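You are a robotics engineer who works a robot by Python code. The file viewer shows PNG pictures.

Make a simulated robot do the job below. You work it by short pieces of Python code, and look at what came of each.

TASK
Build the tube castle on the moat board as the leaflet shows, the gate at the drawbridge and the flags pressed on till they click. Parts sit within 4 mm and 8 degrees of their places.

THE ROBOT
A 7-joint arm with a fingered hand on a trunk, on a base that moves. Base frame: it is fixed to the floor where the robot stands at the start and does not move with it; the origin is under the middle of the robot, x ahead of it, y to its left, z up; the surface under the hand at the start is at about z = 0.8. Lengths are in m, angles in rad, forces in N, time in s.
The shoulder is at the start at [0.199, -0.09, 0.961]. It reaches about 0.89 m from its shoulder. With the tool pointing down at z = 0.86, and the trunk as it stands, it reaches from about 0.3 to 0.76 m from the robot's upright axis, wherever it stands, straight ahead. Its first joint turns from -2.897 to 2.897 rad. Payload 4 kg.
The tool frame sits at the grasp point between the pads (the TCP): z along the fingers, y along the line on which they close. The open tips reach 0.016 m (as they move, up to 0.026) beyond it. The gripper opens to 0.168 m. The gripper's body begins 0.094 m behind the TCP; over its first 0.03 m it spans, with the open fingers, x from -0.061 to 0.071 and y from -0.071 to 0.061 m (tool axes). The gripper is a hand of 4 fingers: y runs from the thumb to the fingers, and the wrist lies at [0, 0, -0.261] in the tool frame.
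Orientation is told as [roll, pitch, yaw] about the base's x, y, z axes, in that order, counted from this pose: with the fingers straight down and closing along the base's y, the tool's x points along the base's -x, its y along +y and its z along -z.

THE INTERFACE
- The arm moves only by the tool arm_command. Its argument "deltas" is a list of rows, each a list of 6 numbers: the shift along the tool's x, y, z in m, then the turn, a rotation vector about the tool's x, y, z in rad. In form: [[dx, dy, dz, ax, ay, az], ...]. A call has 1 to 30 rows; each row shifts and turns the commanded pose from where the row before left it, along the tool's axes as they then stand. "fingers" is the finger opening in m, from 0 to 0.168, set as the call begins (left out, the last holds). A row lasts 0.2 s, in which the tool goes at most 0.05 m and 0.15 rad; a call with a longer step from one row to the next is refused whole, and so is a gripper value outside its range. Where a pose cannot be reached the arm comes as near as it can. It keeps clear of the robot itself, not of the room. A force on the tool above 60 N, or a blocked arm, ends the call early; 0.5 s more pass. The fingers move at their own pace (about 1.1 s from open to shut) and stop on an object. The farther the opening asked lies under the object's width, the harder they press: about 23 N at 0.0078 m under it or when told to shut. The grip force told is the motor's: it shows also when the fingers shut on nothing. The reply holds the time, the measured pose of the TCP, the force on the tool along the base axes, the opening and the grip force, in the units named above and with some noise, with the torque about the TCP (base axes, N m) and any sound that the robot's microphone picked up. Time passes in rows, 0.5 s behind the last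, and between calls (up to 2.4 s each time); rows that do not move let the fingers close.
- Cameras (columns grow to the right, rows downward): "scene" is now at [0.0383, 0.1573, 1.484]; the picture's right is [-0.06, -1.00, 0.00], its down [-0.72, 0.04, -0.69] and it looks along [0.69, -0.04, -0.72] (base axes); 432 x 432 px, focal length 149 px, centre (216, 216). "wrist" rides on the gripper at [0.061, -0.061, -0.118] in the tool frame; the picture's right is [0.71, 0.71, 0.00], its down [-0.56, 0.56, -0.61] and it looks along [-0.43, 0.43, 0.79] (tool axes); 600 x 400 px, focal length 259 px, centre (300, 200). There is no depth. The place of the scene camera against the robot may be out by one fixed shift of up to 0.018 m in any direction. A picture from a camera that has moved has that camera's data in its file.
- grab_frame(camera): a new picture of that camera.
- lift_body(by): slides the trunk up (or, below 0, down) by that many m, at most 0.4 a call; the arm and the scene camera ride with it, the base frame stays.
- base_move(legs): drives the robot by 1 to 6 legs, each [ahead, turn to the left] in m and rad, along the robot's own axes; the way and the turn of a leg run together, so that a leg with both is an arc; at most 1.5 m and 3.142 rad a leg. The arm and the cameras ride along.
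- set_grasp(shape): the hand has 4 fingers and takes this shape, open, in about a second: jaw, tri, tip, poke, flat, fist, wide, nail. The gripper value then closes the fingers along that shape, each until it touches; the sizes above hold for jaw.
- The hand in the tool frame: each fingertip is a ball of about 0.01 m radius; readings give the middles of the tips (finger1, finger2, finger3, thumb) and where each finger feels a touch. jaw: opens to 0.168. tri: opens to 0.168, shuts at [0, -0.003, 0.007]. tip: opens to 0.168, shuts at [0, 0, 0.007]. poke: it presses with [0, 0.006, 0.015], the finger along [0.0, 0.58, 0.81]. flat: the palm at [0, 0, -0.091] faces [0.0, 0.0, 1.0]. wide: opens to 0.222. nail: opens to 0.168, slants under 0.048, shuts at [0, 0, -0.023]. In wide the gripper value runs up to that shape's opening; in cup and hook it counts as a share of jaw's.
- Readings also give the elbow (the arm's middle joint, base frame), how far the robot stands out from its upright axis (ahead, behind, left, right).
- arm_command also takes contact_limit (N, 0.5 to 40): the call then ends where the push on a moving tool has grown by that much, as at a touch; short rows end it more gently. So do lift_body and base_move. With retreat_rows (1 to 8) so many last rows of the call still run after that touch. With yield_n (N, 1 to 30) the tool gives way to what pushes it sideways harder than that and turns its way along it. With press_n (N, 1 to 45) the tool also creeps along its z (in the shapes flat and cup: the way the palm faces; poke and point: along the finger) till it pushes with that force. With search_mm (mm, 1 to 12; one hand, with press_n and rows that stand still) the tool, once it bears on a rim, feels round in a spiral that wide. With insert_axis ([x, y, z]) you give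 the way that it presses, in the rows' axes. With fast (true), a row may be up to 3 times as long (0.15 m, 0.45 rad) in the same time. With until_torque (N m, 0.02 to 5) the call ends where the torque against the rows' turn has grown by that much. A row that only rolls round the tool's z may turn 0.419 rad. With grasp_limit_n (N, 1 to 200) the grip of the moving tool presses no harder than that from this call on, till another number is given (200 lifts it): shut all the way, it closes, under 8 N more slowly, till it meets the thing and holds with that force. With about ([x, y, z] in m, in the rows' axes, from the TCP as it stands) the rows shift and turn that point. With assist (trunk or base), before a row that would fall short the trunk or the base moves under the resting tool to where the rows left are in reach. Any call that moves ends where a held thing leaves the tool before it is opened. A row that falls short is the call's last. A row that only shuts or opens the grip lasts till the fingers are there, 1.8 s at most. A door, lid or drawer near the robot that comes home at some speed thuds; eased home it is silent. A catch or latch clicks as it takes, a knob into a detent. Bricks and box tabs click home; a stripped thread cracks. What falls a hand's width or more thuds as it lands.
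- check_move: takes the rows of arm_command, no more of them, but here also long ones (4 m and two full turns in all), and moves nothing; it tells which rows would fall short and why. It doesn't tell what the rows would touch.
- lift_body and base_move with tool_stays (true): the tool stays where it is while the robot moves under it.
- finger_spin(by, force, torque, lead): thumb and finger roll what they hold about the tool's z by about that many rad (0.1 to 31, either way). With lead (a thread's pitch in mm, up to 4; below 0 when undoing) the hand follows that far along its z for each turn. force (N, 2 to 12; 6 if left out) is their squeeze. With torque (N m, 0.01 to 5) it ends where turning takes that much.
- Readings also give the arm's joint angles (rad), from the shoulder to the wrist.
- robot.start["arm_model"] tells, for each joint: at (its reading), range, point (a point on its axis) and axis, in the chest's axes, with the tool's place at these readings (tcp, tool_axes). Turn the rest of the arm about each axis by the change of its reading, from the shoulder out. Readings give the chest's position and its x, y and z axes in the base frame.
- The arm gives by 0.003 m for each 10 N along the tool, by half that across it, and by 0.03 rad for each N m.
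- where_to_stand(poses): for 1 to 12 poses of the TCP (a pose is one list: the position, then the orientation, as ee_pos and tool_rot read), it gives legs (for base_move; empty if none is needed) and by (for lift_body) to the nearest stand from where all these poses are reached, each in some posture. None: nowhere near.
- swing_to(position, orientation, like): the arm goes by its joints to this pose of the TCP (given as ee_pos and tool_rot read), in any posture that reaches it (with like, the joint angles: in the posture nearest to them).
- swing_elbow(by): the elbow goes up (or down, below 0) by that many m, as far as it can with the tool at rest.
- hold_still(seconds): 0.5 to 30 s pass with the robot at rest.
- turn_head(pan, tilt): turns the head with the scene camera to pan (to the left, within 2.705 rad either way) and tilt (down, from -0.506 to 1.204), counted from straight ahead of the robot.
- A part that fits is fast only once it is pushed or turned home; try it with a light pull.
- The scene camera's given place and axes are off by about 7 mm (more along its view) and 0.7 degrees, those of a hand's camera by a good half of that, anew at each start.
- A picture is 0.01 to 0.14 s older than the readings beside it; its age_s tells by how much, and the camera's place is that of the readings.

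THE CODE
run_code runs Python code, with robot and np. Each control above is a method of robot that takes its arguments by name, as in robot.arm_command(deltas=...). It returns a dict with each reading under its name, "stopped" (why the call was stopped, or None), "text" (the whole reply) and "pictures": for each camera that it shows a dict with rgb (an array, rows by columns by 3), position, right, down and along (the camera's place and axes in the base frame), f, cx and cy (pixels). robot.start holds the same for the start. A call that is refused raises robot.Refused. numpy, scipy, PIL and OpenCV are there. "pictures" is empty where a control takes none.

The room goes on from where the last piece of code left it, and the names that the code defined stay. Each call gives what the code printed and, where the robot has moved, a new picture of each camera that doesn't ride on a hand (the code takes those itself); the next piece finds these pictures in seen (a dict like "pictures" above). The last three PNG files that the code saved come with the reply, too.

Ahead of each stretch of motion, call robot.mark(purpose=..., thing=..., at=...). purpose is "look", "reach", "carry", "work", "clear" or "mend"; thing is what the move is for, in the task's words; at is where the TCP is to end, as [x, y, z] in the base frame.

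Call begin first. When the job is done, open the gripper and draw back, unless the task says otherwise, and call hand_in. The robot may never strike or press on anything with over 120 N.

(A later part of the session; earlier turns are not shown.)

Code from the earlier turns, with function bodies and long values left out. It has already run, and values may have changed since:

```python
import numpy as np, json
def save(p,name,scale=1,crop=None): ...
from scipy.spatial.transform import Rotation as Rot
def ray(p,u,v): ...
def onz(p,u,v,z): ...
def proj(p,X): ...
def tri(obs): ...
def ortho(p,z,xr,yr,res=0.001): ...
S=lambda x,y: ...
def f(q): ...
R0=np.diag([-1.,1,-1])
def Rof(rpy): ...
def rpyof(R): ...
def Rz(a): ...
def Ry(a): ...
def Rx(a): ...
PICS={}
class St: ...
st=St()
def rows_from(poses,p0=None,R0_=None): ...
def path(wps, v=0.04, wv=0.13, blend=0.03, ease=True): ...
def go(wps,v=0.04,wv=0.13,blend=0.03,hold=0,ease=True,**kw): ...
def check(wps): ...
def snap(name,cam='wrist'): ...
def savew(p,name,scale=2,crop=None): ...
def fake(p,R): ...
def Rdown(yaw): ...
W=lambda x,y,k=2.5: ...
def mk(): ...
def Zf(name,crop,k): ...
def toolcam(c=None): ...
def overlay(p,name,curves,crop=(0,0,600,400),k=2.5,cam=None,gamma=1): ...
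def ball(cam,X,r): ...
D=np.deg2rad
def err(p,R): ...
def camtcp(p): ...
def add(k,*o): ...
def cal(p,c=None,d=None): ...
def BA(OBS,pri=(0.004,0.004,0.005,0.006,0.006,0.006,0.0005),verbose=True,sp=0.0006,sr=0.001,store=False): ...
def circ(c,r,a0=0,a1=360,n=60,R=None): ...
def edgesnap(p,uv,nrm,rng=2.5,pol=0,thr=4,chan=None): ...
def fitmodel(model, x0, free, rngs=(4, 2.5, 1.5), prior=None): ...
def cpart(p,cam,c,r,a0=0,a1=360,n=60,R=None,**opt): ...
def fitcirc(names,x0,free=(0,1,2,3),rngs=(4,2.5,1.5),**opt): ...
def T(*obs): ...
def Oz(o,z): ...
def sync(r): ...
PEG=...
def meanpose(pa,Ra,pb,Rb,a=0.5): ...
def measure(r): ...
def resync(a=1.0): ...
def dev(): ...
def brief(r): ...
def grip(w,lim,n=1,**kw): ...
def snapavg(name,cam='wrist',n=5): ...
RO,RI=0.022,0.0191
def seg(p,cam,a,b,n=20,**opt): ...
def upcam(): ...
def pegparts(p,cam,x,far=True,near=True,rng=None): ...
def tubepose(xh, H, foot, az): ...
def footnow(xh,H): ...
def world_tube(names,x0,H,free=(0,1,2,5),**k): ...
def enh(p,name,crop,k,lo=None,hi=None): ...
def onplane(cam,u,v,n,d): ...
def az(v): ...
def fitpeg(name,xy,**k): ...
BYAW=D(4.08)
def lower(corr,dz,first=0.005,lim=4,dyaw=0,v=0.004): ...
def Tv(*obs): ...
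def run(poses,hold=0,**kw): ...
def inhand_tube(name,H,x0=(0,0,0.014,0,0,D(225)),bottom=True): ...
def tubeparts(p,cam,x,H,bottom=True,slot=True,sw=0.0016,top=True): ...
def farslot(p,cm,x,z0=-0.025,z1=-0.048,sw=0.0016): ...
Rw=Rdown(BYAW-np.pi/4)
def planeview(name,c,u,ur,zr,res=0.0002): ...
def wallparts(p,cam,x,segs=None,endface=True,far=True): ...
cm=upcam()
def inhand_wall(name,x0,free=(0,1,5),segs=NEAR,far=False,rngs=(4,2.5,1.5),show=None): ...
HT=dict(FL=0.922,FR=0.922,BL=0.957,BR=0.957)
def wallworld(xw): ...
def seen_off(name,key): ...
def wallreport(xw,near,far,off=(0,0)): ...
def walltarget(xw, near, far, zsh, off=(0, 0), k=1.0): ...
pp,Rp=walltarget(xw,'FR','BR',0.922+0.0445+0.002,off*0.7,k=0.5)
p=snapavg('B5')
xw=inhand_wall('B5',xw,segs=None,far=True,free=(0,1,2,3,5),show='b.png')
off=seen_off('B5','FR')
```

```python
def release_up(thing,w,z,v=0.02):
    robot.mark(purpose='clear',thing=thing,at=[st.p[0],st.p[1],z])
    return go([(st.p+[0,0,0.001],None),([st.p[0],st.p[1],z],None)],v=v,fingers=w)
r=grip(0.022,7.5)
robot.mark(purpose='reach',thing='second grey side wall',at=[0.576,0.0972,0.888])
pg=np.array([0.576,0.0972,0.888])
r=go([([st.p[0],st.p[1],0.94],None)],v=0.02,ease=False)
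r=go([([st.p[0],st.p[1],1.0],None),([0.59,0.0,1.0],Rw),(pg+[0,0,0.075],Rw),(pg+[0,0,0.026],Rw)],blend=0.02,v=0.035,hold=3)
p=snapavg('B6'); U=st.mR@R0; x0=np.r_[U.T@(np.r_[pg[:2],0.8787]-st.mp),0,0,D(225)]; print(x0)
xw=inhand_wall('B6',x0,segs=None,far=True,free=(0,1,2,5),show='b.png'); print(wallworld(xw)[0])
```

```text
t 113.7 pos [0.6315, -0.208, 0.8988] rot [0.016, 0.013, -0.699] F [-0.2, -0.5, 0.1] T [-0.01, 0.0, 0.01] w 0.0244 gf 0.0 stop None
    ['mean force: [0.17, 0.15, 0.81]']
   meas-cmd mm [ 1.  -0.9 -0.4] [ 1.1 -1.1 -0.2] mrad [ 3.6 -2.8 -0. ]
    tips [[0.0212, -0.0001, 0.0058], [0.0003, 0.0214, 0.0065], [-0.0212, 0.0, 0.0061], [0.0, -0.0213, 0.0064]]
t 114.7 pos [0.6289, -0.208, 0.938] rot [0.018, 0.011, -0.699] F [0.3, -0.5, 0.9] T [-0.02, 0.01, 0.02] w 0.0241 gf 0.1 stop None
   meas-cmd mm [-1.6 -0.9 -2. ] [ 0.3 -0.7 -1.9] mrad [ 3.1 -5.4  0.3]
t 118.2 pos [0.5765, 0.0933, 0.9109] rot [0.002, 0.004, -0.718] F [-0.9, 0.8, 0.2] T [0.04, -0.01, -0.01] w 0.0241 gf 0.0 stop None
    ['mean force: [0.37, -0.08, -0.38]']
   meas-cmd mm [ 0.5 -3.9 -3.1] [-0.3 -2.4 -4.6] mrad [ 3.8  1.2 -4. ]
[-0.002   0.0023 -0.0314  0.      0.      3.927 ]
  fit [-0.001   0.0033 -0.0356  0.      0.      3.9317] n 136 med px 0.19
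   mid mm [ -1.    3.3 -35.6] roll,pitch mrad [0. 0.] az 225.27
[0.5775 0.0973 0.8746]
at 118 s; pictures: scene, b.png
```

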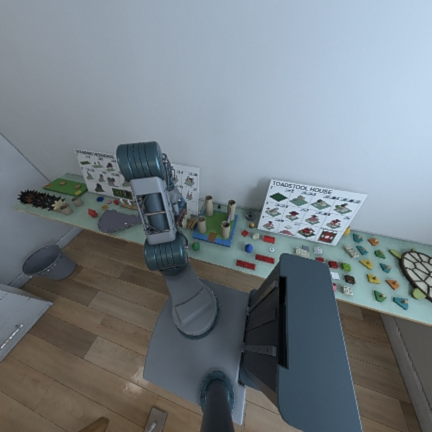

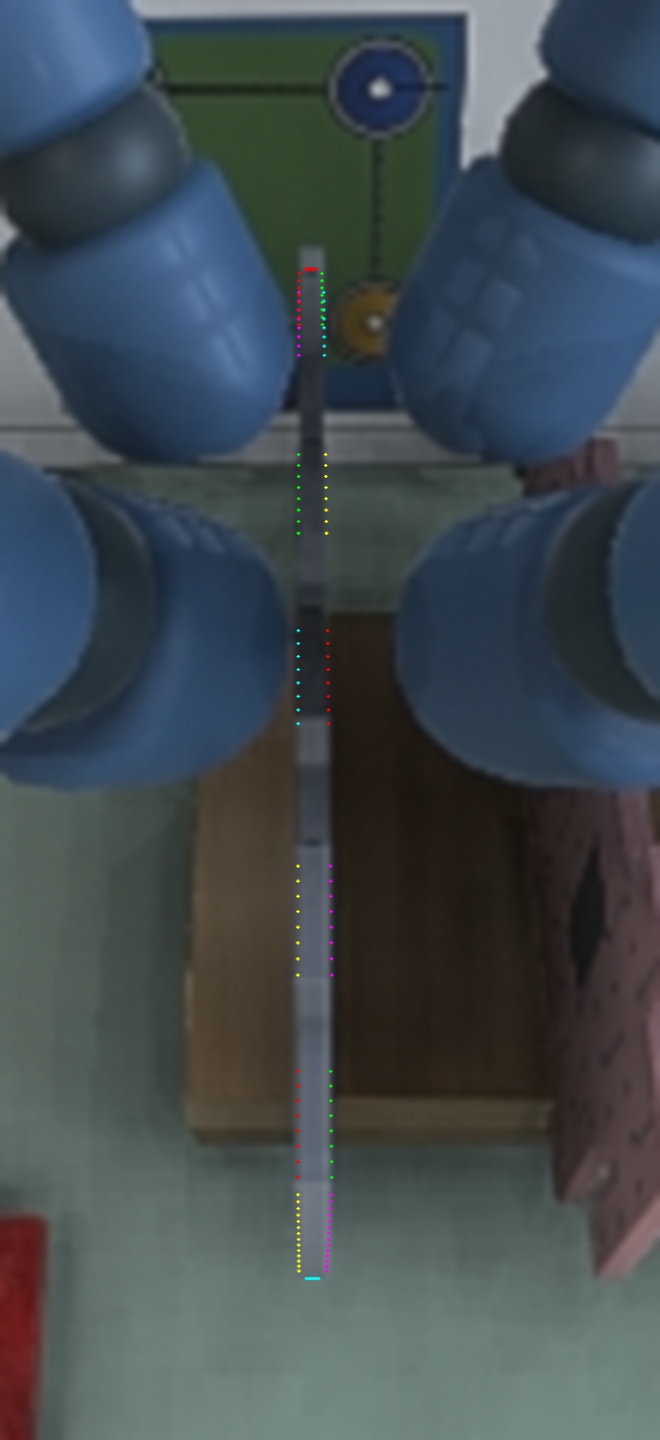

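```python
def pickwall(name,xy):
    U=st.mR@R0; x0=np.r_[U.T@(np.r_[xy,0.8787]-st.mp),0,0,D(225)]
    xw=inhand_wall(name,x0,segs=None,far=False,free=(0,1,5)); d=U@xw[:3]; print('   wall at',st.mp+d)
    r=go([(st.p+[d[0],d[1],-0.002],None),(st.p+[d[0],d[1],d[2]+0.009],None)],v=0.004,blend=0,ease=False,contact_limit=3,hold=1)
    if r['stopped']: return None
    p=snapavg(name+'b'); U=st.mR@R0
    xw=inhand_wall(name+'b',[0,0,0.8787-st.mp[2],0,0,xw[5]],segs=None,far=False,free=(0,1,5),show='b.png')
    return xw
xw=pickwall('B6',pg[:2])
ok=xw is not None and abs(xw[0]-xw[1])*0.707<0.002 and abs(xw[0]+xw[1])*0.707<0.003
print(ok)
if ok:
    r=grip(0.0,7.5)
    midL=(PEG['FL']+PEG['BL'])/2
    robot.mark(purpose='carry',thing='second grey side wall',at=[*midL,0.899])
    r=go([(st.p+[0,0,0.025],None)],v=0.012,ease=False)
    r=go([(st.p+[0,0,0.135],None),([0.615,-0.055,1.062],Rw),([*midL,1.062],Rw),([*midL,1.044],Rw)],blend=0.04,hold=3)
    p=snapavg('B7'); xw=inhand_wall('B7',xw+[0,0,0.001,0,0,0],segs=None,far=True,free=(0,1,2,3,5),show='b.png'); savew(p,'a.png',2.5)
    off=seen_off('B7','FL'); wallreport(xw,'FL','BL',off)
```

```text
fit [-0.0014  0.0029 -0.0314  0.      0.      3.9309] n 128 med px 0.22
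   mid mm [ -1.4   2.9 -31.4] roll,pitch mrad [0. 0.] az 225.23
   wall at [0.5769 0.0973 0.8787]
t 120.2 pos [0.5774, 0.0994, 0.8894] rot [0.002, 0.004, -0.718] F [0.3, -0.7, -0.3] T [0.02, 0.02, 0.0] w 0.0241 gf 0.1 stop None
   meas-cmd mm [ 0.6 -1.  -2.2] [ 1.3 -0.5 -3.1] mrad [ 3.8  0.8 -3.4]
  fit [ 0.0011 -0.0016 -0.0102  0.      0.      3.9323] n 113 med px 0.25
   mid mm [  1.1  -1.6 -10.2] roll,pitch mrad [0. 0.] az 225.3
True
t 121.8 pos [0.5776, 0.0995, 0.8893] rot [0.002, 0.004, -0.718] F [0.1, 0.6, -0.4] T [-0.01, -0.02, 0.03] w 0.0081 gf 6.9 stop None
    ['mean force: [-0.08, 0.04, 0.28]', 'touch: [[0.0073, -0.0046, 0.0064], [-0.0041, 0.0068, 0.0056], [-0.0081, 0.0034, 0.0069], [0.0045, -0.0071, 0.0065]]']
   meas-cmd mm [ 0.8 -0.9 -2.3] [ 1.5 -0.5 -3.2] mrad [ 3.8  0.7 -3.2]
    tips [[0.013, 0.0011, 0.0065], [0.0003, 0.0123, 0.0073], [-0.0131, 0.0005, 0.0063], [0.0, -0.0122, 0.0058]]
t 122.8 pos [0.5783, 0.0994, 0.9136] rot [0.002, 0.004, -0.718] F [0.3, 0.9, -0.5] T [-0.01, -0.02, 0.05] w 0.0081 gf 7.2 stop None
    ['touch: [[0.0064, -0.0039, 0.0053], [-0.0047, 0.007, 0.0066], [-0.0082, 0.0035, 0.0063], [0.0042, -0.0069, 0.0054]]']
   meas-cmd mm [ 1.5 -1.  -3. ] [ 1.6 -1.  -4.8] mrad [ 4.   0.1 -4.1]
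t 125.4 pos [0.625, -0.0745, 1.0418] rot [0.002, 0.004, -0.718] F [-1.5, 0.1, -1.2] T [0.05, -0.01, -0.01] w 0.0081 gf 7.5 stop None
    ['mean force: [0.31, -0.59, -0.6]', 'touch: [[0.0064, -0.0039, 0.0056], [-0.0039, 0.0071, 0.0057], [-0.0083, 0.0039, 0.0058], [0.0041, -0.0069, 0.0061]]']
   meas-cmd mm [ 2.5 -1.5 -2.2] [ 0.8 -0.  -3.2] mrad [ 3.5  1.5 -3.3]
  fit [-0.0002 -0.0021 -0.0087  0.0327  0.      3.9459] n 95 med px 0.21
   mid mm [-0.2 -2.1 -8.7] roll,pitch mrad [32.7  0. ] az 226.08
  fit [ 0.5565 -0.0771  0.922   0.0191] n 46 med px 0.18
    FL seen-known mm [1.2 0.6]
    nearhook along,side mm [1.3 4.8] z 0.9882
    farhook along,side mm [1.3 3.2] z 0.988
    neartop along,side mm [1.3 3.5] z 1.0326
    fartop along,side mm [1.3 1.9] z 1.0325
    bottom along,side mm [1.3 4.7] z 0.9636
at 125 s; pictures: scene, b.png, a.png
```

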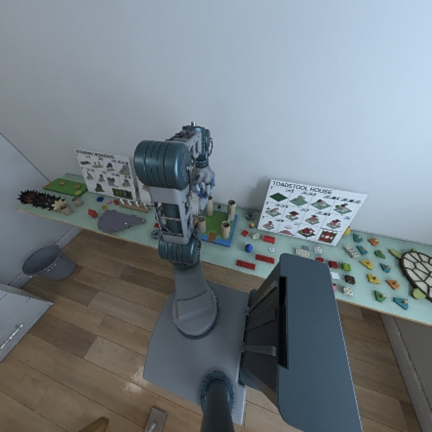

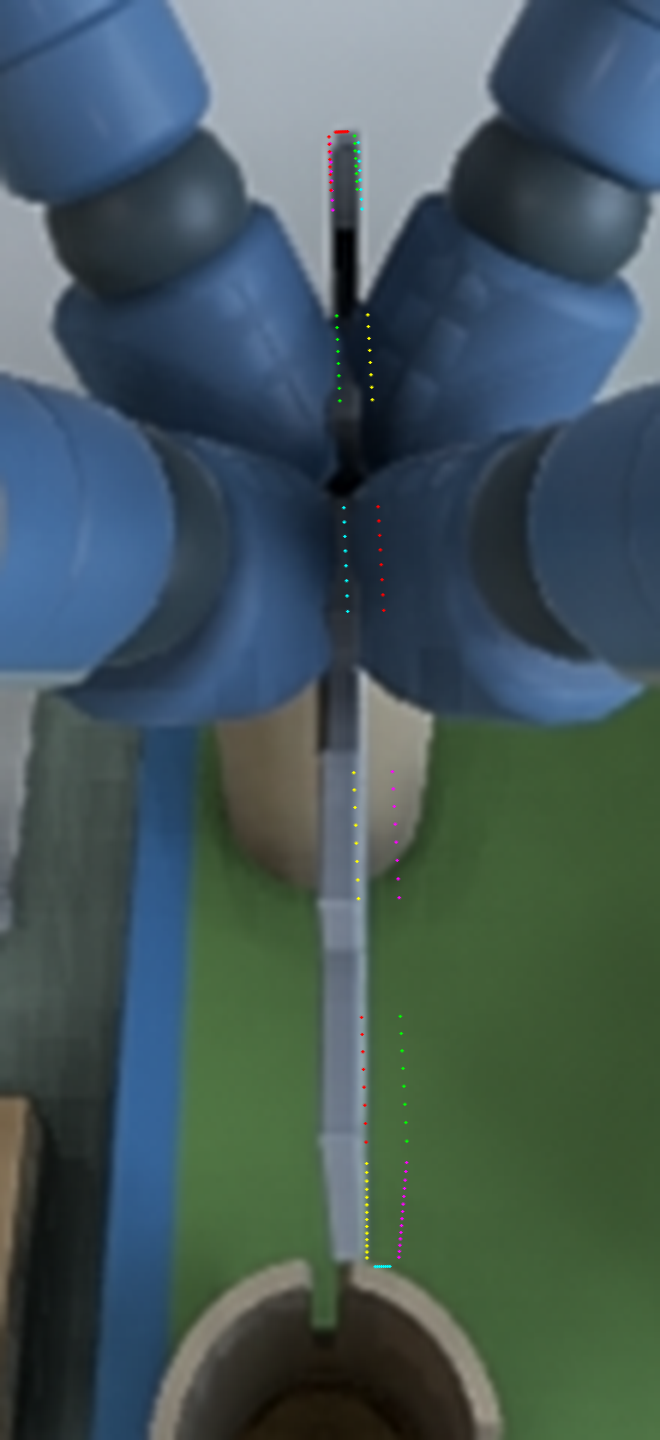

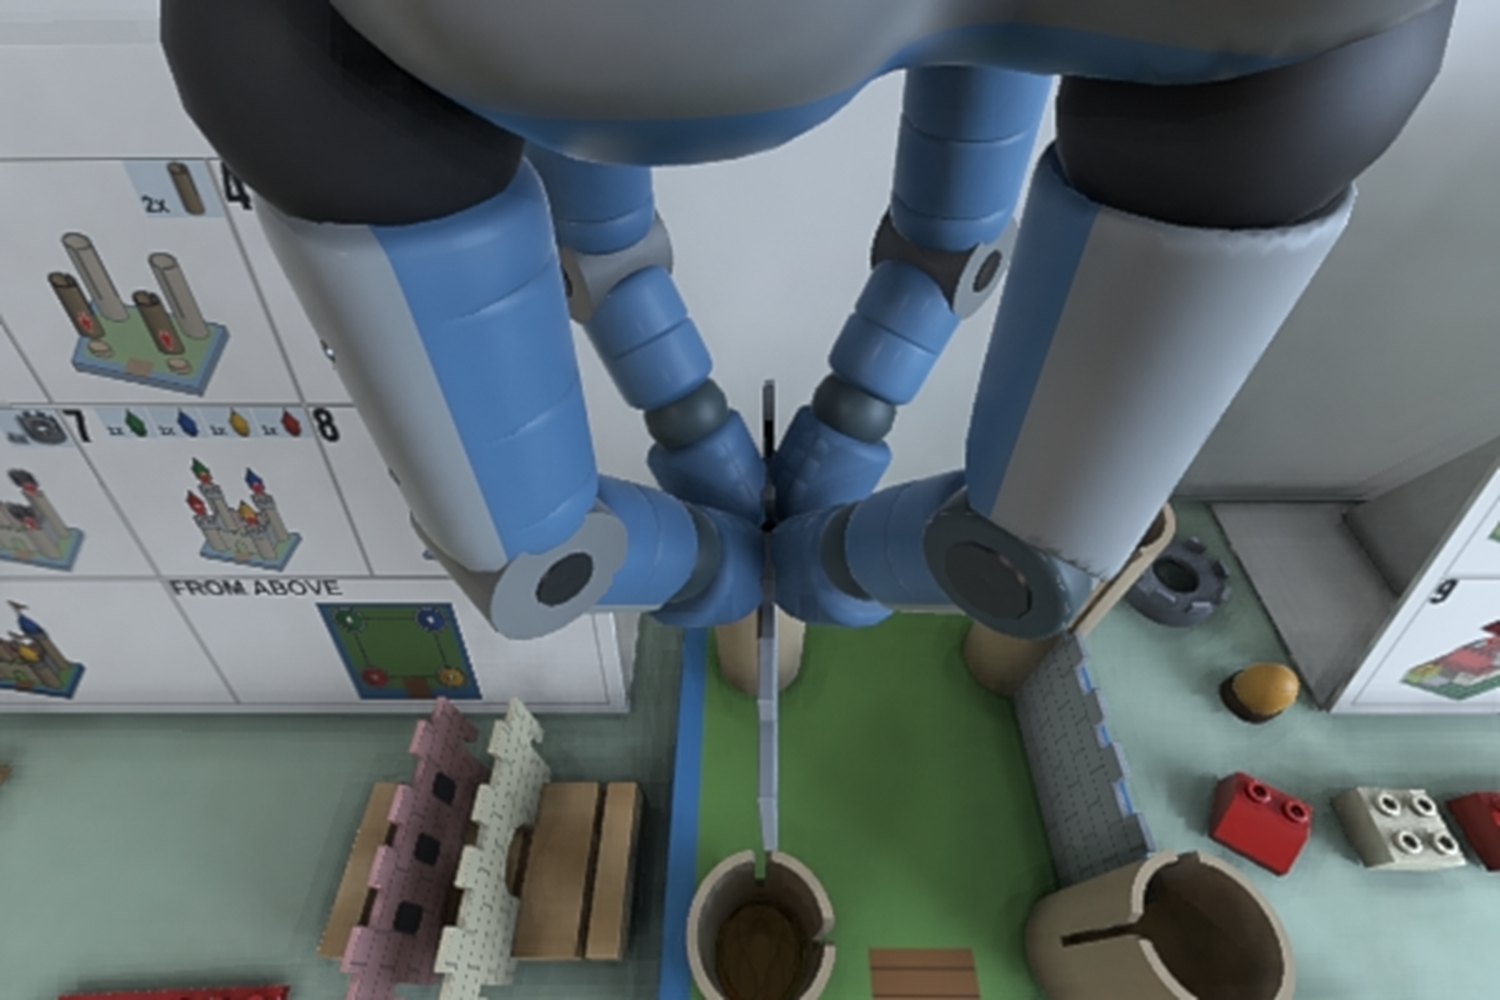

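```python
xw=inhand_wall('B7',[-0.0012,-0.0008,-0.009,0.05,0,D(224)],segs=None,far=True,free=(0,1,2,3,5),rngs=(2,1.5,1),show='b.png'); wallreport(xw,'FL','BL',off)
```

```text
fit [-0.0007 -0.0007 -0.0092  0.0319  0.      3.9136] n 126 med px 0.15
   mid mm [-0.7 -0.7 -9.2] roll,pitch mrad [31.9  0. ] az 224.23
    nearhook along,side mm [0.7 1.9] z 0.9877
    farhook along,side mm [0.7 3.5] z 0.9875
    neartop along,side mm [0.6 0.6] z 1.0321
    fartop along,side mm [0.7 2.3] z 1.032
    bottom along,side mm [0.8 3.4] z 0.9631
at 125 s; pictures: b.png
```

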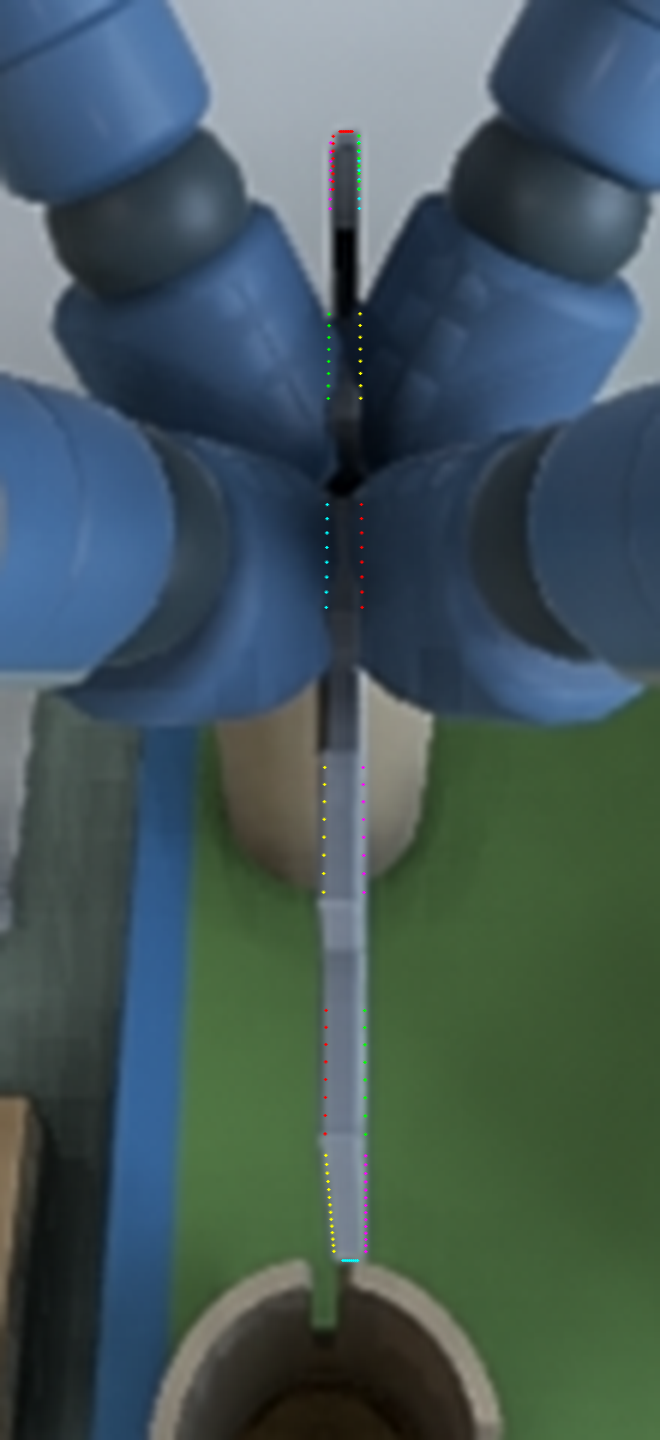

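```python
xw[3]=0.037
pp,Rp=walltarget(xw,'FL','BL',0.957+0.0285+0.005,off); print(pp-st.p)
r=go([([pp[0],pp[1],st.p[2]-0.003],Rp),(pp,Rp)],v=0.005,blend=0,ease=False,contact_limit=2.5,hold=2)
p=snapavg('B8'); xw=inhand_wall('B8',xw,segs=None,far=True,free=(0,1,2,3,5),rngs=(2,1.5,1),show='b.png'); off=seen_off('B8','FL'); wallreport(xw,'FL','BL',off)
```

```text
[ 0.0005  0.0012 -0.0416]
t 127.8 pos [0.6239, -0.074, 1.0007] rot [0.024, 0.026, -0.701] F [-0.1, 0.3, -0.7] T [0.0, 0.01, 0.0] w 0.0081 gf 7.6 stop None
    ['mean force: [-0.02, -0.08, -0.3]', 'touch: [[0.006, -0.0047, 0.0061], [-0.0032, 0.0062, 0.0058], [-0.008, 0.0035, 0.0066], [0.0042, -0.0062, 0.0059]]']
   meas-cmd mm [ 0.9 -2.3 -1.7] [ 1.2 -1.4 -2.6] mrad [ 1.   3.2 -3.5]
  fit [-0.0006 -0.0008 -0.0092  0.0351  0.      3.9131] n 128 med px 0.2
   mid mm [-0.6 -0.8 -9.2] roll,pitch mrad [35.1  0. ] az 224.2
  fit [ 0.556  -0.0777  0.922   0.0191] n 45 med px 0.2
    FL seen-known mm [ 0.7 -0. ]
    nearhook along,side mm [0.2 0.4] z 0.9466
    farhook along,side mm [0.2 0.5] z 0.9464
    neartop along,side mm [0.2 0.4] z 0.9911
    fartop along,side mm [0.2 0.5] z 0.9909
    bottom along,side mm [0.3 0.5] z 0.922
at 128 s; pictures: scene, b.png
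```

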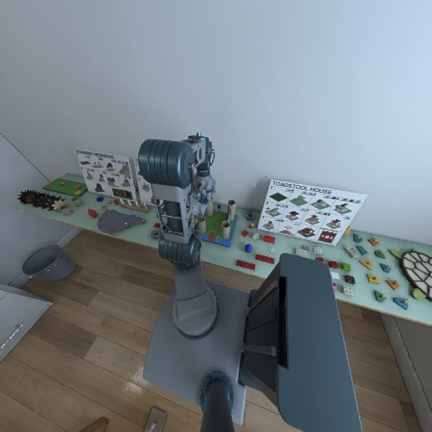

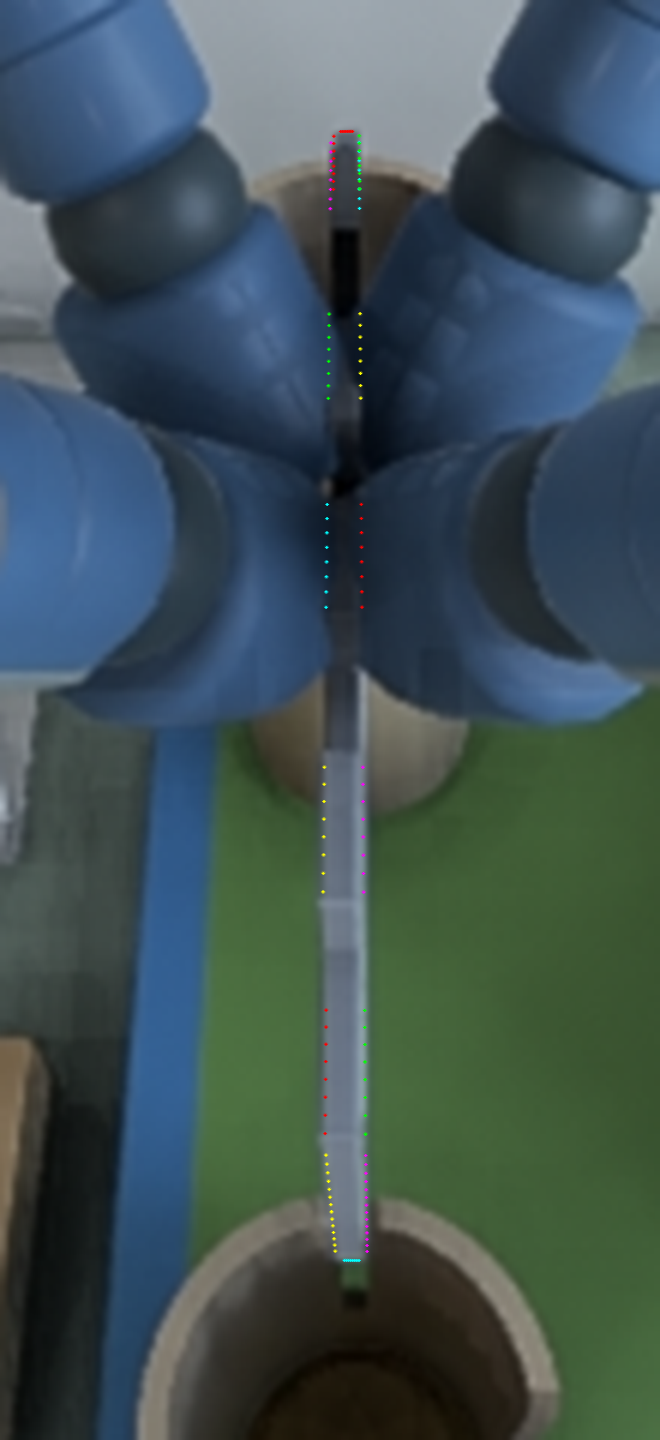

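```python
r=go([(st.p+[0,0.0002,-0.103],None)],v=0.005,blend=0,ease=False,contact_limit=3)
p=snapavg('B9'); wallreport(xw,'FL','BL'); savew(p,'a.png',2.5)
```

```text
t 132.8 pos [0.6245, -0.0731, 0.9004] rot [0.024, 0.025, -0.7] F [0.4, 0.1, 1.6] T [0.01, 0.03, 0.01] w 0.0088 gf 7.7 stop stopped in row 21: the force on the tool changed by as much as was asked; the commanded pose now lies on the row's line, as far along as the tool got
    ['touch: [[0.0073, -0.0045, 0.0056], [-0.0039, 0.0071, 0.0057], [-0.0068, 0.0037, 0.0056], [0.0037, -0.0072, 0.0063]]', "stopped in row 21: the force on the tool changed by as much as was asked; the commanded pose now lies on the row's line, as far along as the tool got"]
   meas-cmd mm [ 1.5 -1.6 -0.7] [ 1.2 -1.9  0.7] mrad [ 1.1  2.2 -3.3]
    nearhook along,side mm [-0.8  0.2] z 0.8474
    farhook along,side mm [-0.8  0.3] z 0.8473
    neartop along,side mm [-0.9  0.2] z 0.8919
    fartop along,side mm [-0.9  0.3] z 0.8918
    bottom along,side mm [-0.8  0.3] z 0.8229
at 133 s; pictures: scene, a.png
```

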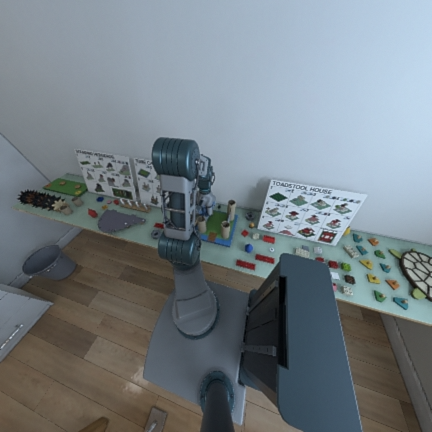

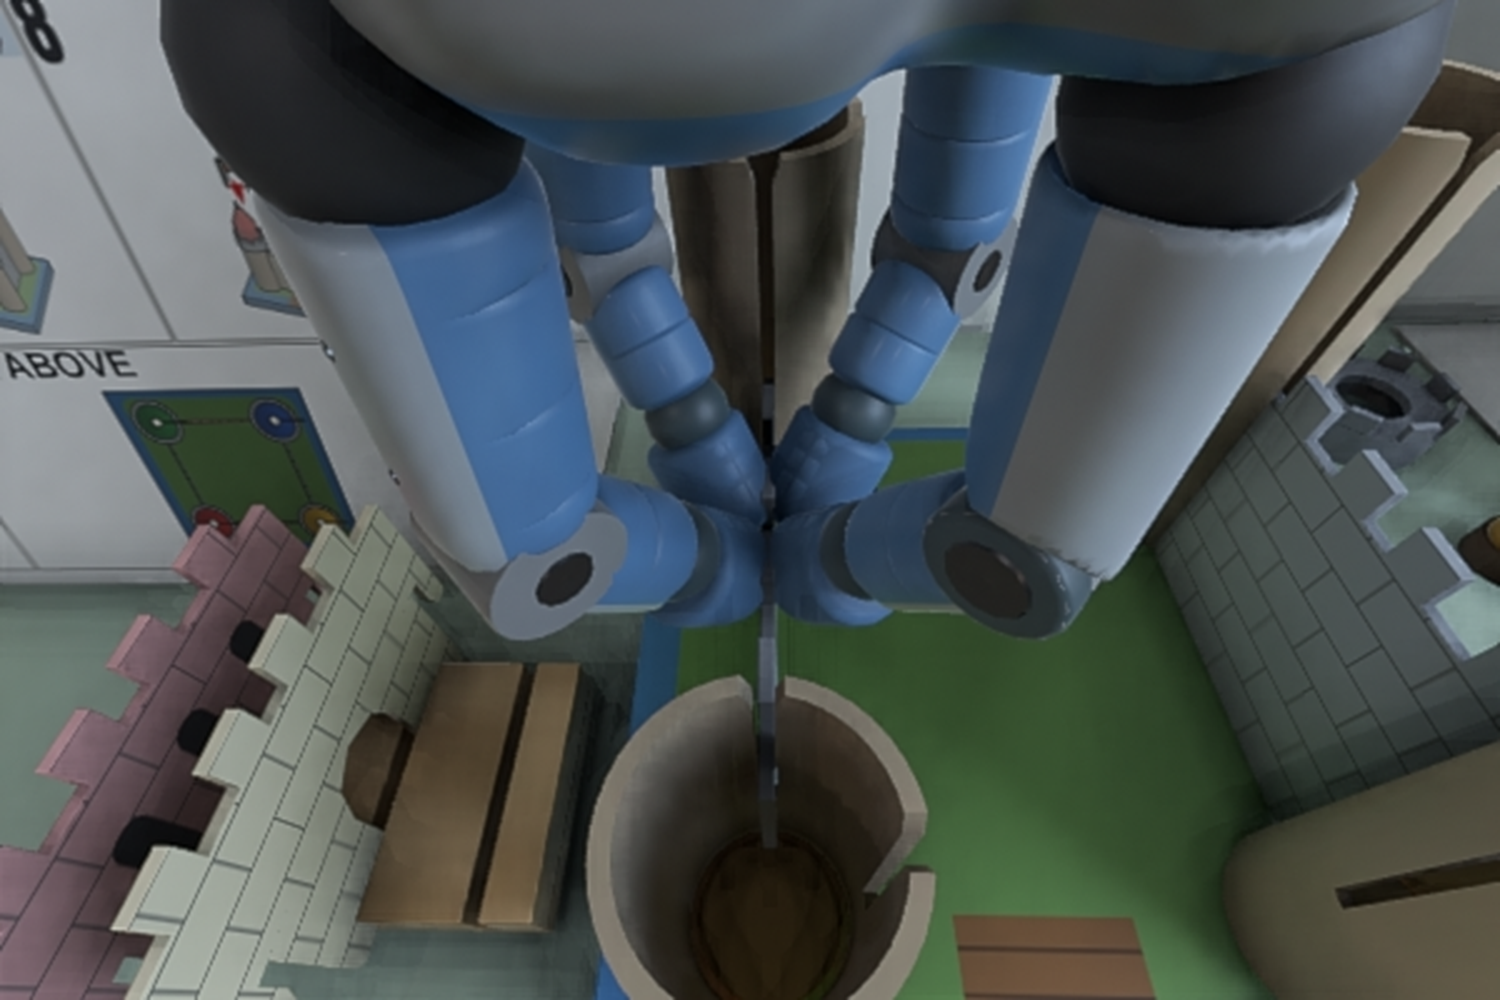

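```python
robot.mark(purpose='clear',thing='second grey side wall',at=[st.p[0],st.p[1],0.95])
r=grip(0.022,7.5)
r=go([([st.p[0],st.p[1],0.94],None)],v=0.02,ease=False)
pg=np.array([0.5788,0.0653,0.888])
robot.mark(purpose='reach',thing='red back wall',at=list(pg))
resync(0.6)
r=go([([st.p[0],st.p[1],0.975],None),(pg+[0,0,0.075],Rw),(pg+[0,0,0.026],Rw)],blend=0.02,v=0.035,hold=3)
p=snapavg('C1'); xw=pickwall('C1',pg[:2])
ok=xw is not None and abs(xw[0]-xw[1])*0.707<0.002 and abs(xw[0]+xw[1])*0.707<0.003
print(ok)
```

```text
t 133.9 pos [0.6245, -0.0731, 0.9001] rot [0.024, 0.026, -0.702] F [-0.1, 0.4, 0.1] T [0.02, 0.01, 0.01] w 0.0219 gf 0.1 stop None
    ['mean force: [-0.15, 0.2, 0.6]']
   meas-cmd mm [ 1.5 -1.6 -1. ] [ 1.3 -1.9  0.4] mrad [ 1.4  2.7 -4.3]
    tips [[0.0209, 0.0001, 0.0068], [0.0, 0.0214, 0.0063], [-0.0212, -0.0013, 0.0077], [-0.0001, -0.019, 0.007]]
t 134.7 pos [0.6234, -0.0727, 0.9401] rot [0.026, 0.024, -0.702] F [0.1, 0.4, -0.7] T [-0.02, -0.01, -0.02] w 0.0213 gf 0.1 stop None
   meas-cmd mm [ 0.4 -1.2  0.1] [ 1.  -1.4  0.2] mrad [ 1.2  0.6 -4.8]
t 137.0 pos [0.5793, 0.0616, 0.9115] rot [0.002, -0.003, -0.708] F [-0.3, 0.2, -0.1] T [-0.01, -0.02, -0.02] w 0.0213 gf 0.1 stop None
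    ['mean force: [-0.04, 0.15, -0.35]']
   meas-cmd mm [ 0.5 -3.7 -2.5] [-0.2 -2.2 -3.7] mrad [-0.3 -4.7  5. ]
  fit [-0.0012  0.003  -0.0322  0.      0.      3.9224] n 127 med px 0.13
   mid mm [ -1.2   3.  -32.2] roll,pitch mrad [0. 0.] az 224.74
   wall at [0.5801 0.0654 0.8787]
t 138.8 pos [0.5813, 0.068, 0.8892] rot [0.001, -0.003, -0.708] F [0.3, -0.1, 0.1] T [-0.02, 0.02, 0.0] w 0.0213 gf 0.0 stop None
   meas-cmd mm [ 1.3 -0.4 -1.6] [-0.4  1.  -3.6] mrad [-1.6 -3.1  5.4]
  fit [-0.003  -0.0026 -0.0095  0.      0.      3.9205] n 78 med px 0.27
   mid mm [-3.  -2.6 -9.5] roll,pitch mrad [0. 0.] az 224.63
False
at 139 s; pictures: scene, b.png
```

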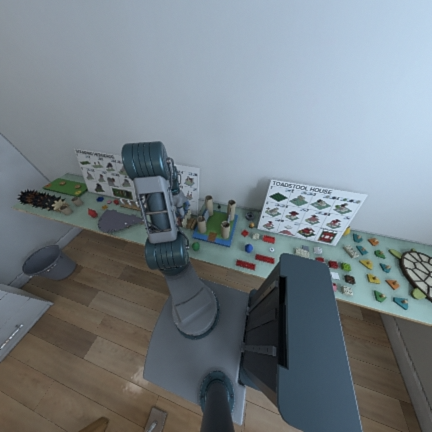

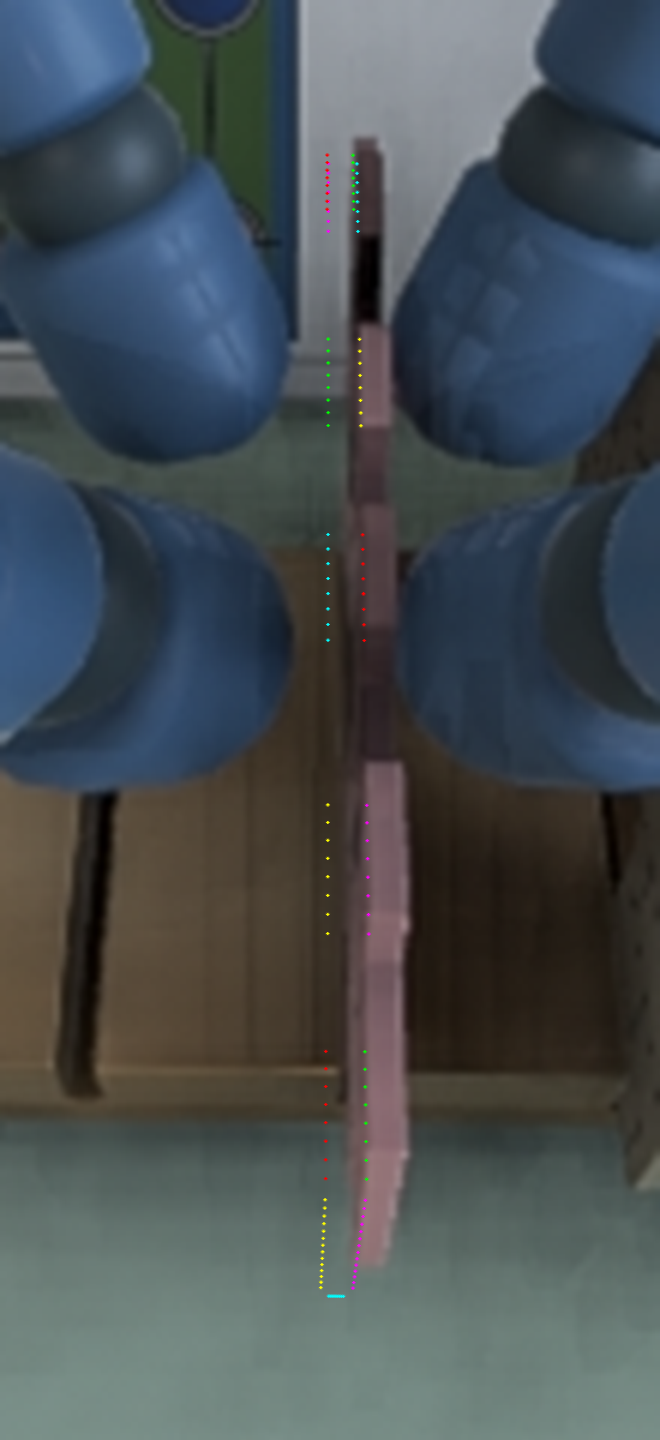

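```python
xw=inhand_wall('C1b',[0.0006,-0.0035,-0.0095,0,0,xw[5]],segs=None,far=True,free=(0,1,2,5),rngs=(2,1.5,1))
d=st.mR@R0@xw[:3]; print(d)
r=go([(st.p+[d[0]*0.7,d[1]*0.8,0],None)],hold=1)
p=snapavg('C2'); xw=inhand_wall('C2',[0,-0.0005,-0.0095,0,0,xw[5]],segs=None,far=True,free=(0,1,2,5),rngs=(3,1.5,1),show='b.png')
```

```text
fit [ 0.001  -0.0029 -0.0099  0.      0.      3.9234] n 138 med px 0.18
   mid mm [ 1.  -2.9 -9.9] roll,pitch mrad [0. 0.] az 224.79
[-0.0011 -0.0028 -0.0099]
t 139.3 pos [0.5806, 0.0663, 0.8894] rot [0.003, -0.003, -0.71] F [0.4, 0.9, 0.4] T [0.02, -0.02, 0.01] w 0.0213 gf 0.1 stop None
   meas-cmd mm [ 1.4  0.2 -1.4] [ 0.3  0.8 -3.1] mrad [ 0.4 -3.9  4.4]
  fit [ 0.0002 -0.0016 -0.0096  0.      0.      3.9227] n 119 med px 0.21
   mid mm [ 0.2 -1.6 -9.6] roll,pitch mrad [0. 0.] az 224.76
at 139 s; pictures: scene, b.png
```

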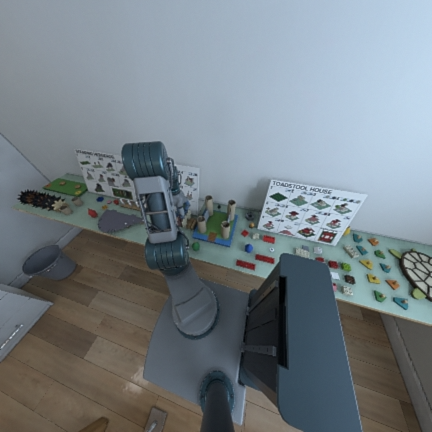

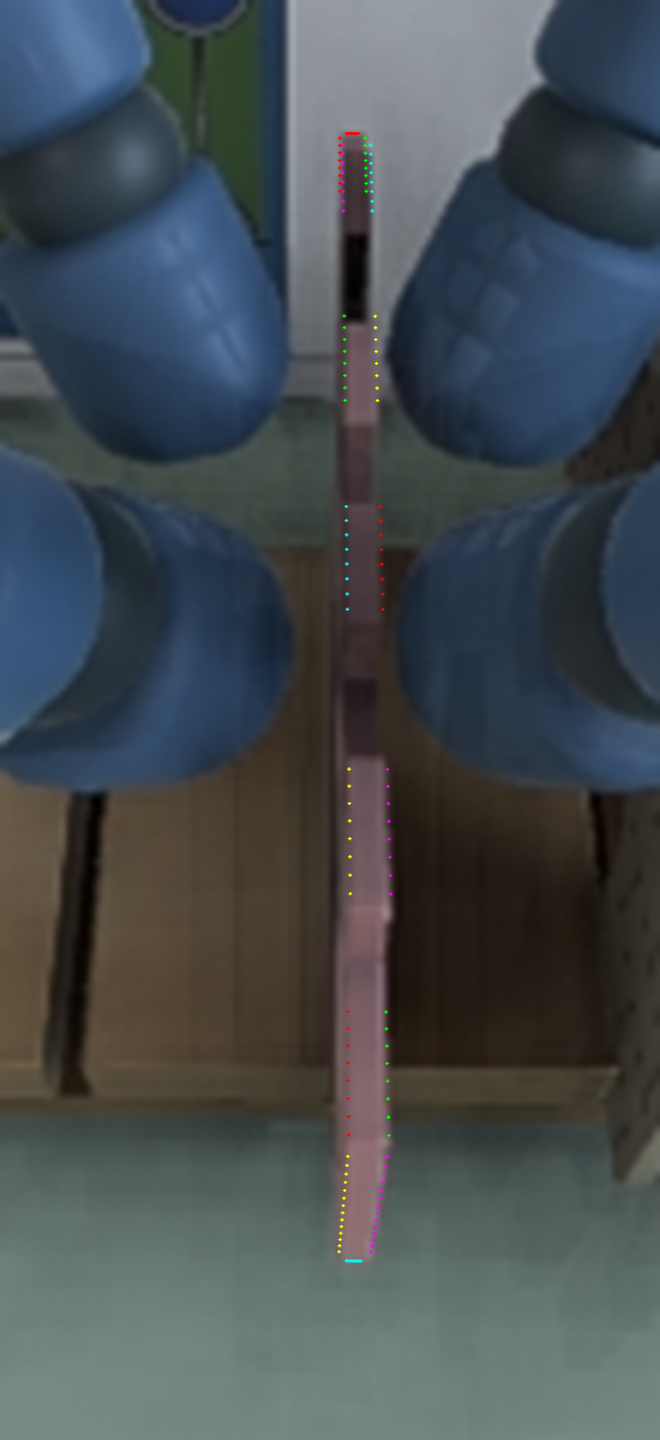

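```python
r=grip(0.0,7.5)
midB=(PEG['BR']+PEG['BL'])/2; Rb=Rdown(BYAW+1.5*np.pi-D(224.3))
robot.mark(purpose='carry',thing='red back wall',at=[*midB,0.9])
r=go([(st.p+[0,0,0.025],None)],v=0.012,ease=False)
r=go([(st.p+[0,0,0.135],Rdown(D(-30))),([0.63,-0.09,1.068],Rdown(D(20))),([*midB,1.068],Rb),([*midB,1.047],Rb)],blend=0.04,hold=3); print(r['joint angles'])
def heldwall(name,x0,show='b.png'):
    best=None; p=PICS[name]
    for roll in(-0.04,0,0.04):
        x=np.array(x0,float); x[3]=roll; m=lambda x:wallparts(p,cm,x,None,True,True)
        import io,contextlib
        with contextlib.redirect_stdout(io.StringIO()): x,E=fitmodel(m,x,(0,1,2,3,5),(2.5,1.5,1))
        sc=sum((np.abs(((proj(cm,q[2])-e)*n).sum(1))[ok]<0.5).sum() for q,(e,ok,n) in zip(m(x),E))
        if best is None or sc>best[0]: best=(sc,x)
    x=best[1]; print('   score',best[0],'mid mm',np.round(x[:3]*1000,1),'roll mrad',round(x[3]*1000,1),'az',round(np.rad2deg(x[5]),2))
    overlay(p,show,[proj(cm,q[2]) for q in wallparts(p,cm,x,None,True,True)],crop=(240,30,350,270),k=6); return x
p=snapavg('C3'); al=(xw[0]+xw[1])/2; xw=heldwall('C3',[al,al,xw[2]+0.0008,0,0,D(224.3)]); savew(p,'a.png',2.5)
off=seen_off('C3','BR'); wallreport(xw,'BR','BL',off);
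```

```text
t 140.4 pos [0.5806, 0.0663, 0.8893] rot [0.003, -0.003, -0.708] F [-0.2, -0.3, -0.1] T [0.01, -0.01, 0.0] w 0.0052 gf 7.9 stop None
    ['mean force: [-0.08, -0.09, 0.34]', 'touch: [[0.0066, -0.0047, 0.0072], [-0.0048, 0.0085, 0.0074], [-0.0069, 0.0042, 0.0072], [0.0042, -0.0066, 0.0072]]']
   meas-cmd mm [ 1.4  0.2 -1.5] [ 0.2  0.8 -3.1] mrad [ 0.2 -3.6  5.5]
    tips [[0.0132, -0.0001, 0.0065], [0.0, 0.0127, 0.0071], [-0.0134, 0.0005, 0.0069], [0.0002, -0.0116, 0.0069]]
t 141.5 pos [0.5792, 0.0668, 0.9153] rot [0.003, -0.003, -0.708] F [-1.0, -0.1, -0.2] T [0.0, 0.02, -0.02] w 0.0058 gf 7.8 stop None
    ['touch: [[0.0072, -0.0037, 0.0065], [-0.0041, 0.007, 0.0063], [-0.0072, 0.0027, 0.0059], [0.0043, -0.0071, 0.0067]]']
   meas-cmd mm [ 0.   0.7 -0.5] [-0.4  2.8 -1.1] mrad [ 0.3 -4.3  5.9]
t 145.8 pos [0.6966, -0.135, 1.0453] rot [-0.005, 0.005, 0.867] F [-0.3, 0.0, -0.7] T [0.0, 0.01, 0.01] w 0.0058 gf 7.8 stop None
    ['mean force: [0.1, -0.14, -0.67]', 'touch: [[0.0075, -0.0039, 0.0073], [-0.0046, 0.0069, 0.0066], [-0.007, 0.0037, 0.0066], [0.0037, -0.0074, 0.0065]]']
   meas-cmd mm [ 2.1  0.4 -1.7] [ 2.6  1.9 -1.7] mrad [-6.2 -0.8 -0.9]
[1.342, 0.147, 0.195, 1.648, 0.024, 1.299, -2.318]
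   score 101 mid mm [  0.1   0.4 -15. ] roll mrad 16.4 az 224.95
  fit [ 0.6987 -0.2025  0.957   0.0191] n 44 med px 0.14
    BR seen-known mm [-0.5  0.2]
    nearhook along,side mm [-0.8  4. ] z 0.9861
    farhook along,side mm [-0.8  2.9] z 0.9855
    neartop along,side mm [-1.1  3.3] z 1.0306
    fartop along,side mm [-1.1  2.2] z 1.0299
    bottom along,side mm [-0.7  3.9] z 0.9613
at 146 s; pictures: scene, b.png, a.png
```

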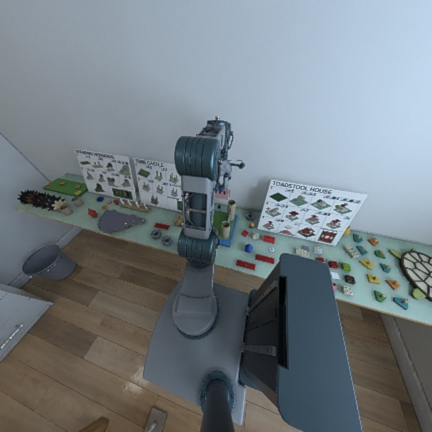

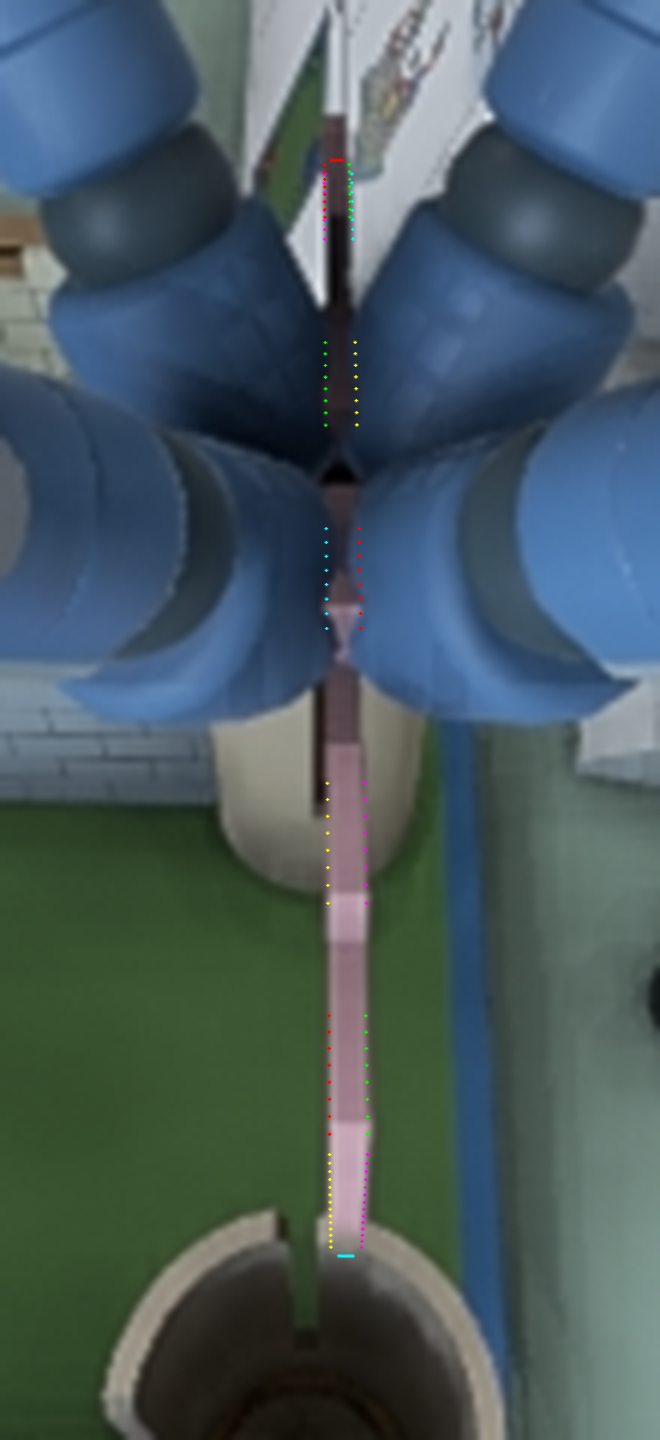

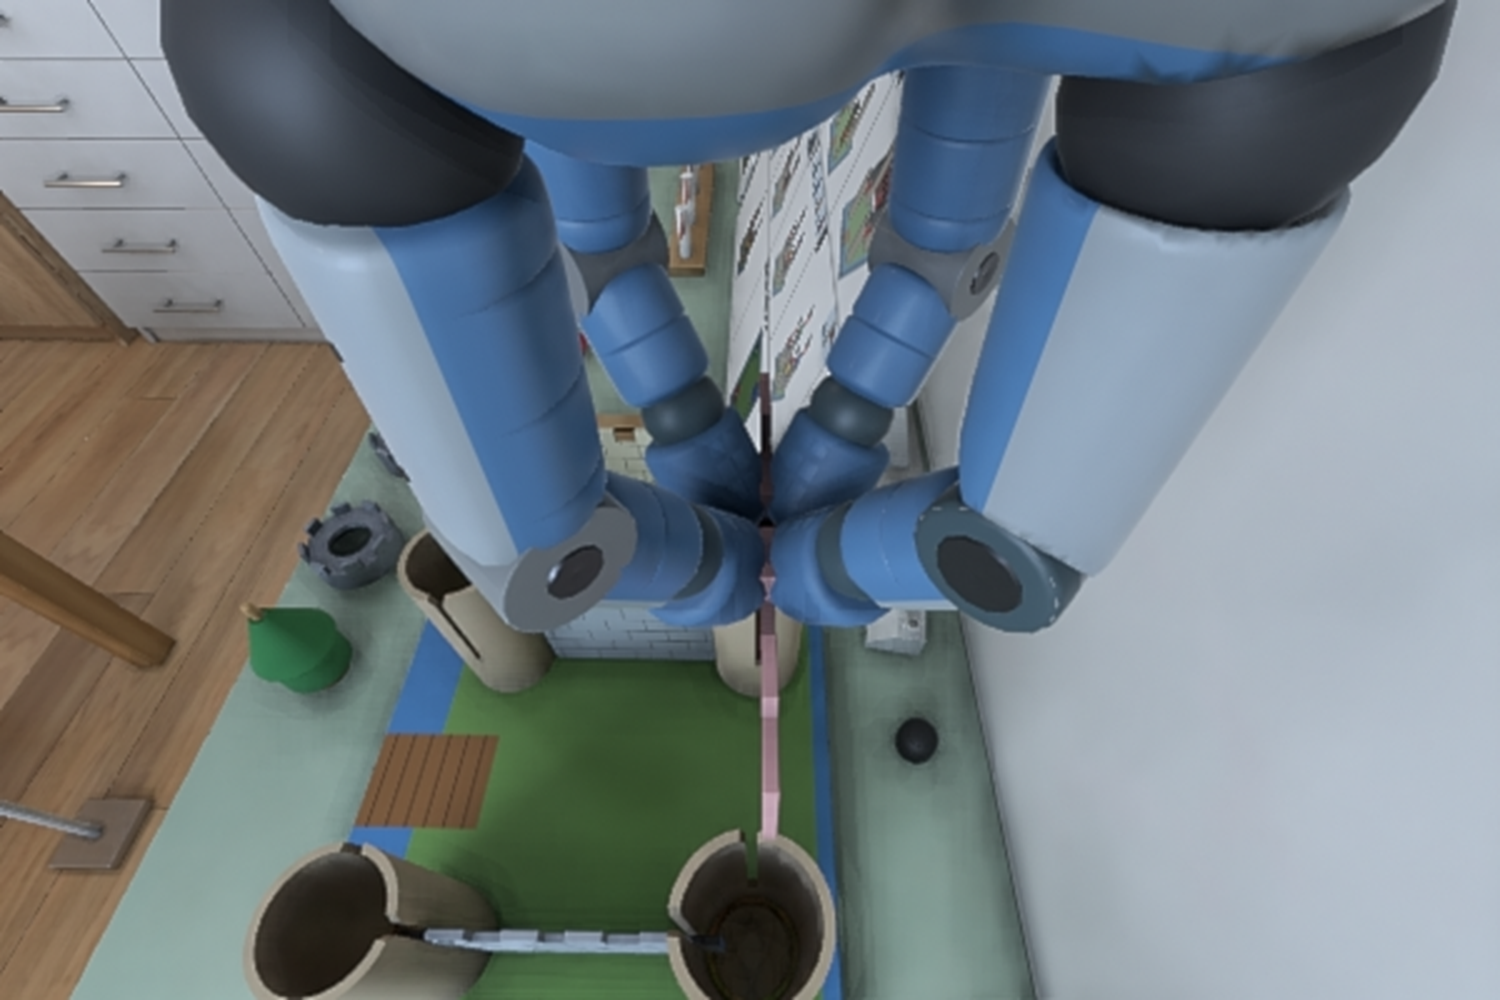

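```python
xw=heldwall('C3',[0.0,0.0,-0.008,0,0,D(224.8)]); wallreport(xw,'BR','BL',off)
assert abs(xw[2]+0.008)<0.002
pp,Rp=walltarget(xw,'BR','BL',0.957+0.0445+0.004,off); print(pp-st.p)
r=go([([pp[0],pp[1],st.p[2]-0.003],Rp),(pp,Rp)],v=0.005,blend=0,ease=False,contact_limit=2.5,hold=2)
p=snapavg('C4'); xw2=inhand_wall('C4',xw,segs=None,far=False,free=(3,5),rngs=(1.5,1),show='a.png'); off=seen_off('C4','BR'); wallreport(xw2,'BR','BL',off);
```

```text
score 94 mid mm [-1.2 -0.3 -6.6] roll mrad 15.3 az 225.18
    nearhook along,side mm [0.6 3.8] z 0.9946
    farhook along,side mm [0.6 2.3] z 0.9939
    neartop along,side mm [0.3 3.1] z 1.0391
    fartop along,side mm [0.3 1.6] z 1.0384
    bottom along,side mm [0.7 3.4] z 0.9698
[-0.0022  0.0001 -0.0333]
t 148.1 pos [0.6941, -0.136, 1.0121] rot [0.01, 0.004, 0.862] F [0.8, 0.2, -0.9] T [-0.01, 0.01, 0.0] w 0.0061 gf 7.9 stop None
    ['mean force: [0.26, -0.16, -0.21]', 'touch: [[0.0072, -0.0036, 0.0063], [-0.0048, 0.0073, 0.006], [-0.0065, 0.0037, 0.0057], [0.0043, -0.0068, 0.0073]]']
   meas-cmd mm [ 1.9 -0.7 -1.6] [ 1.2  0.3 -1.1] mrad [-0.8 -5.8  7.5]
  fit [-0.0012 -0.0003 -0.0066  0.0167  0.      3.9254] n 116 med px 0.4
   mid mm [-1.2 -0.3 -6.6] roll,pitch mrad [16.7  0. ] az 224.91
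  fit [ 0.6987 -0.2028  0.957   0.0191] n 41 med px 0.3
    BR seen-known mm [-0.5 -0.1]
    nearhook along,side mm [ 0.8 -0.4] z 0.961
    farhook along,side mm [ 0.8 -0.8] z 0.9615
    neartop along,side mm [ 1.  -0.7] z 1.0055
    fartop along,side mm [ 1.  -1.1] z 1.006
    bottom along,side mm [ 0.6 -0.4] z 0.9368
at 148 s; pictures: scene, b.png, a.png
```

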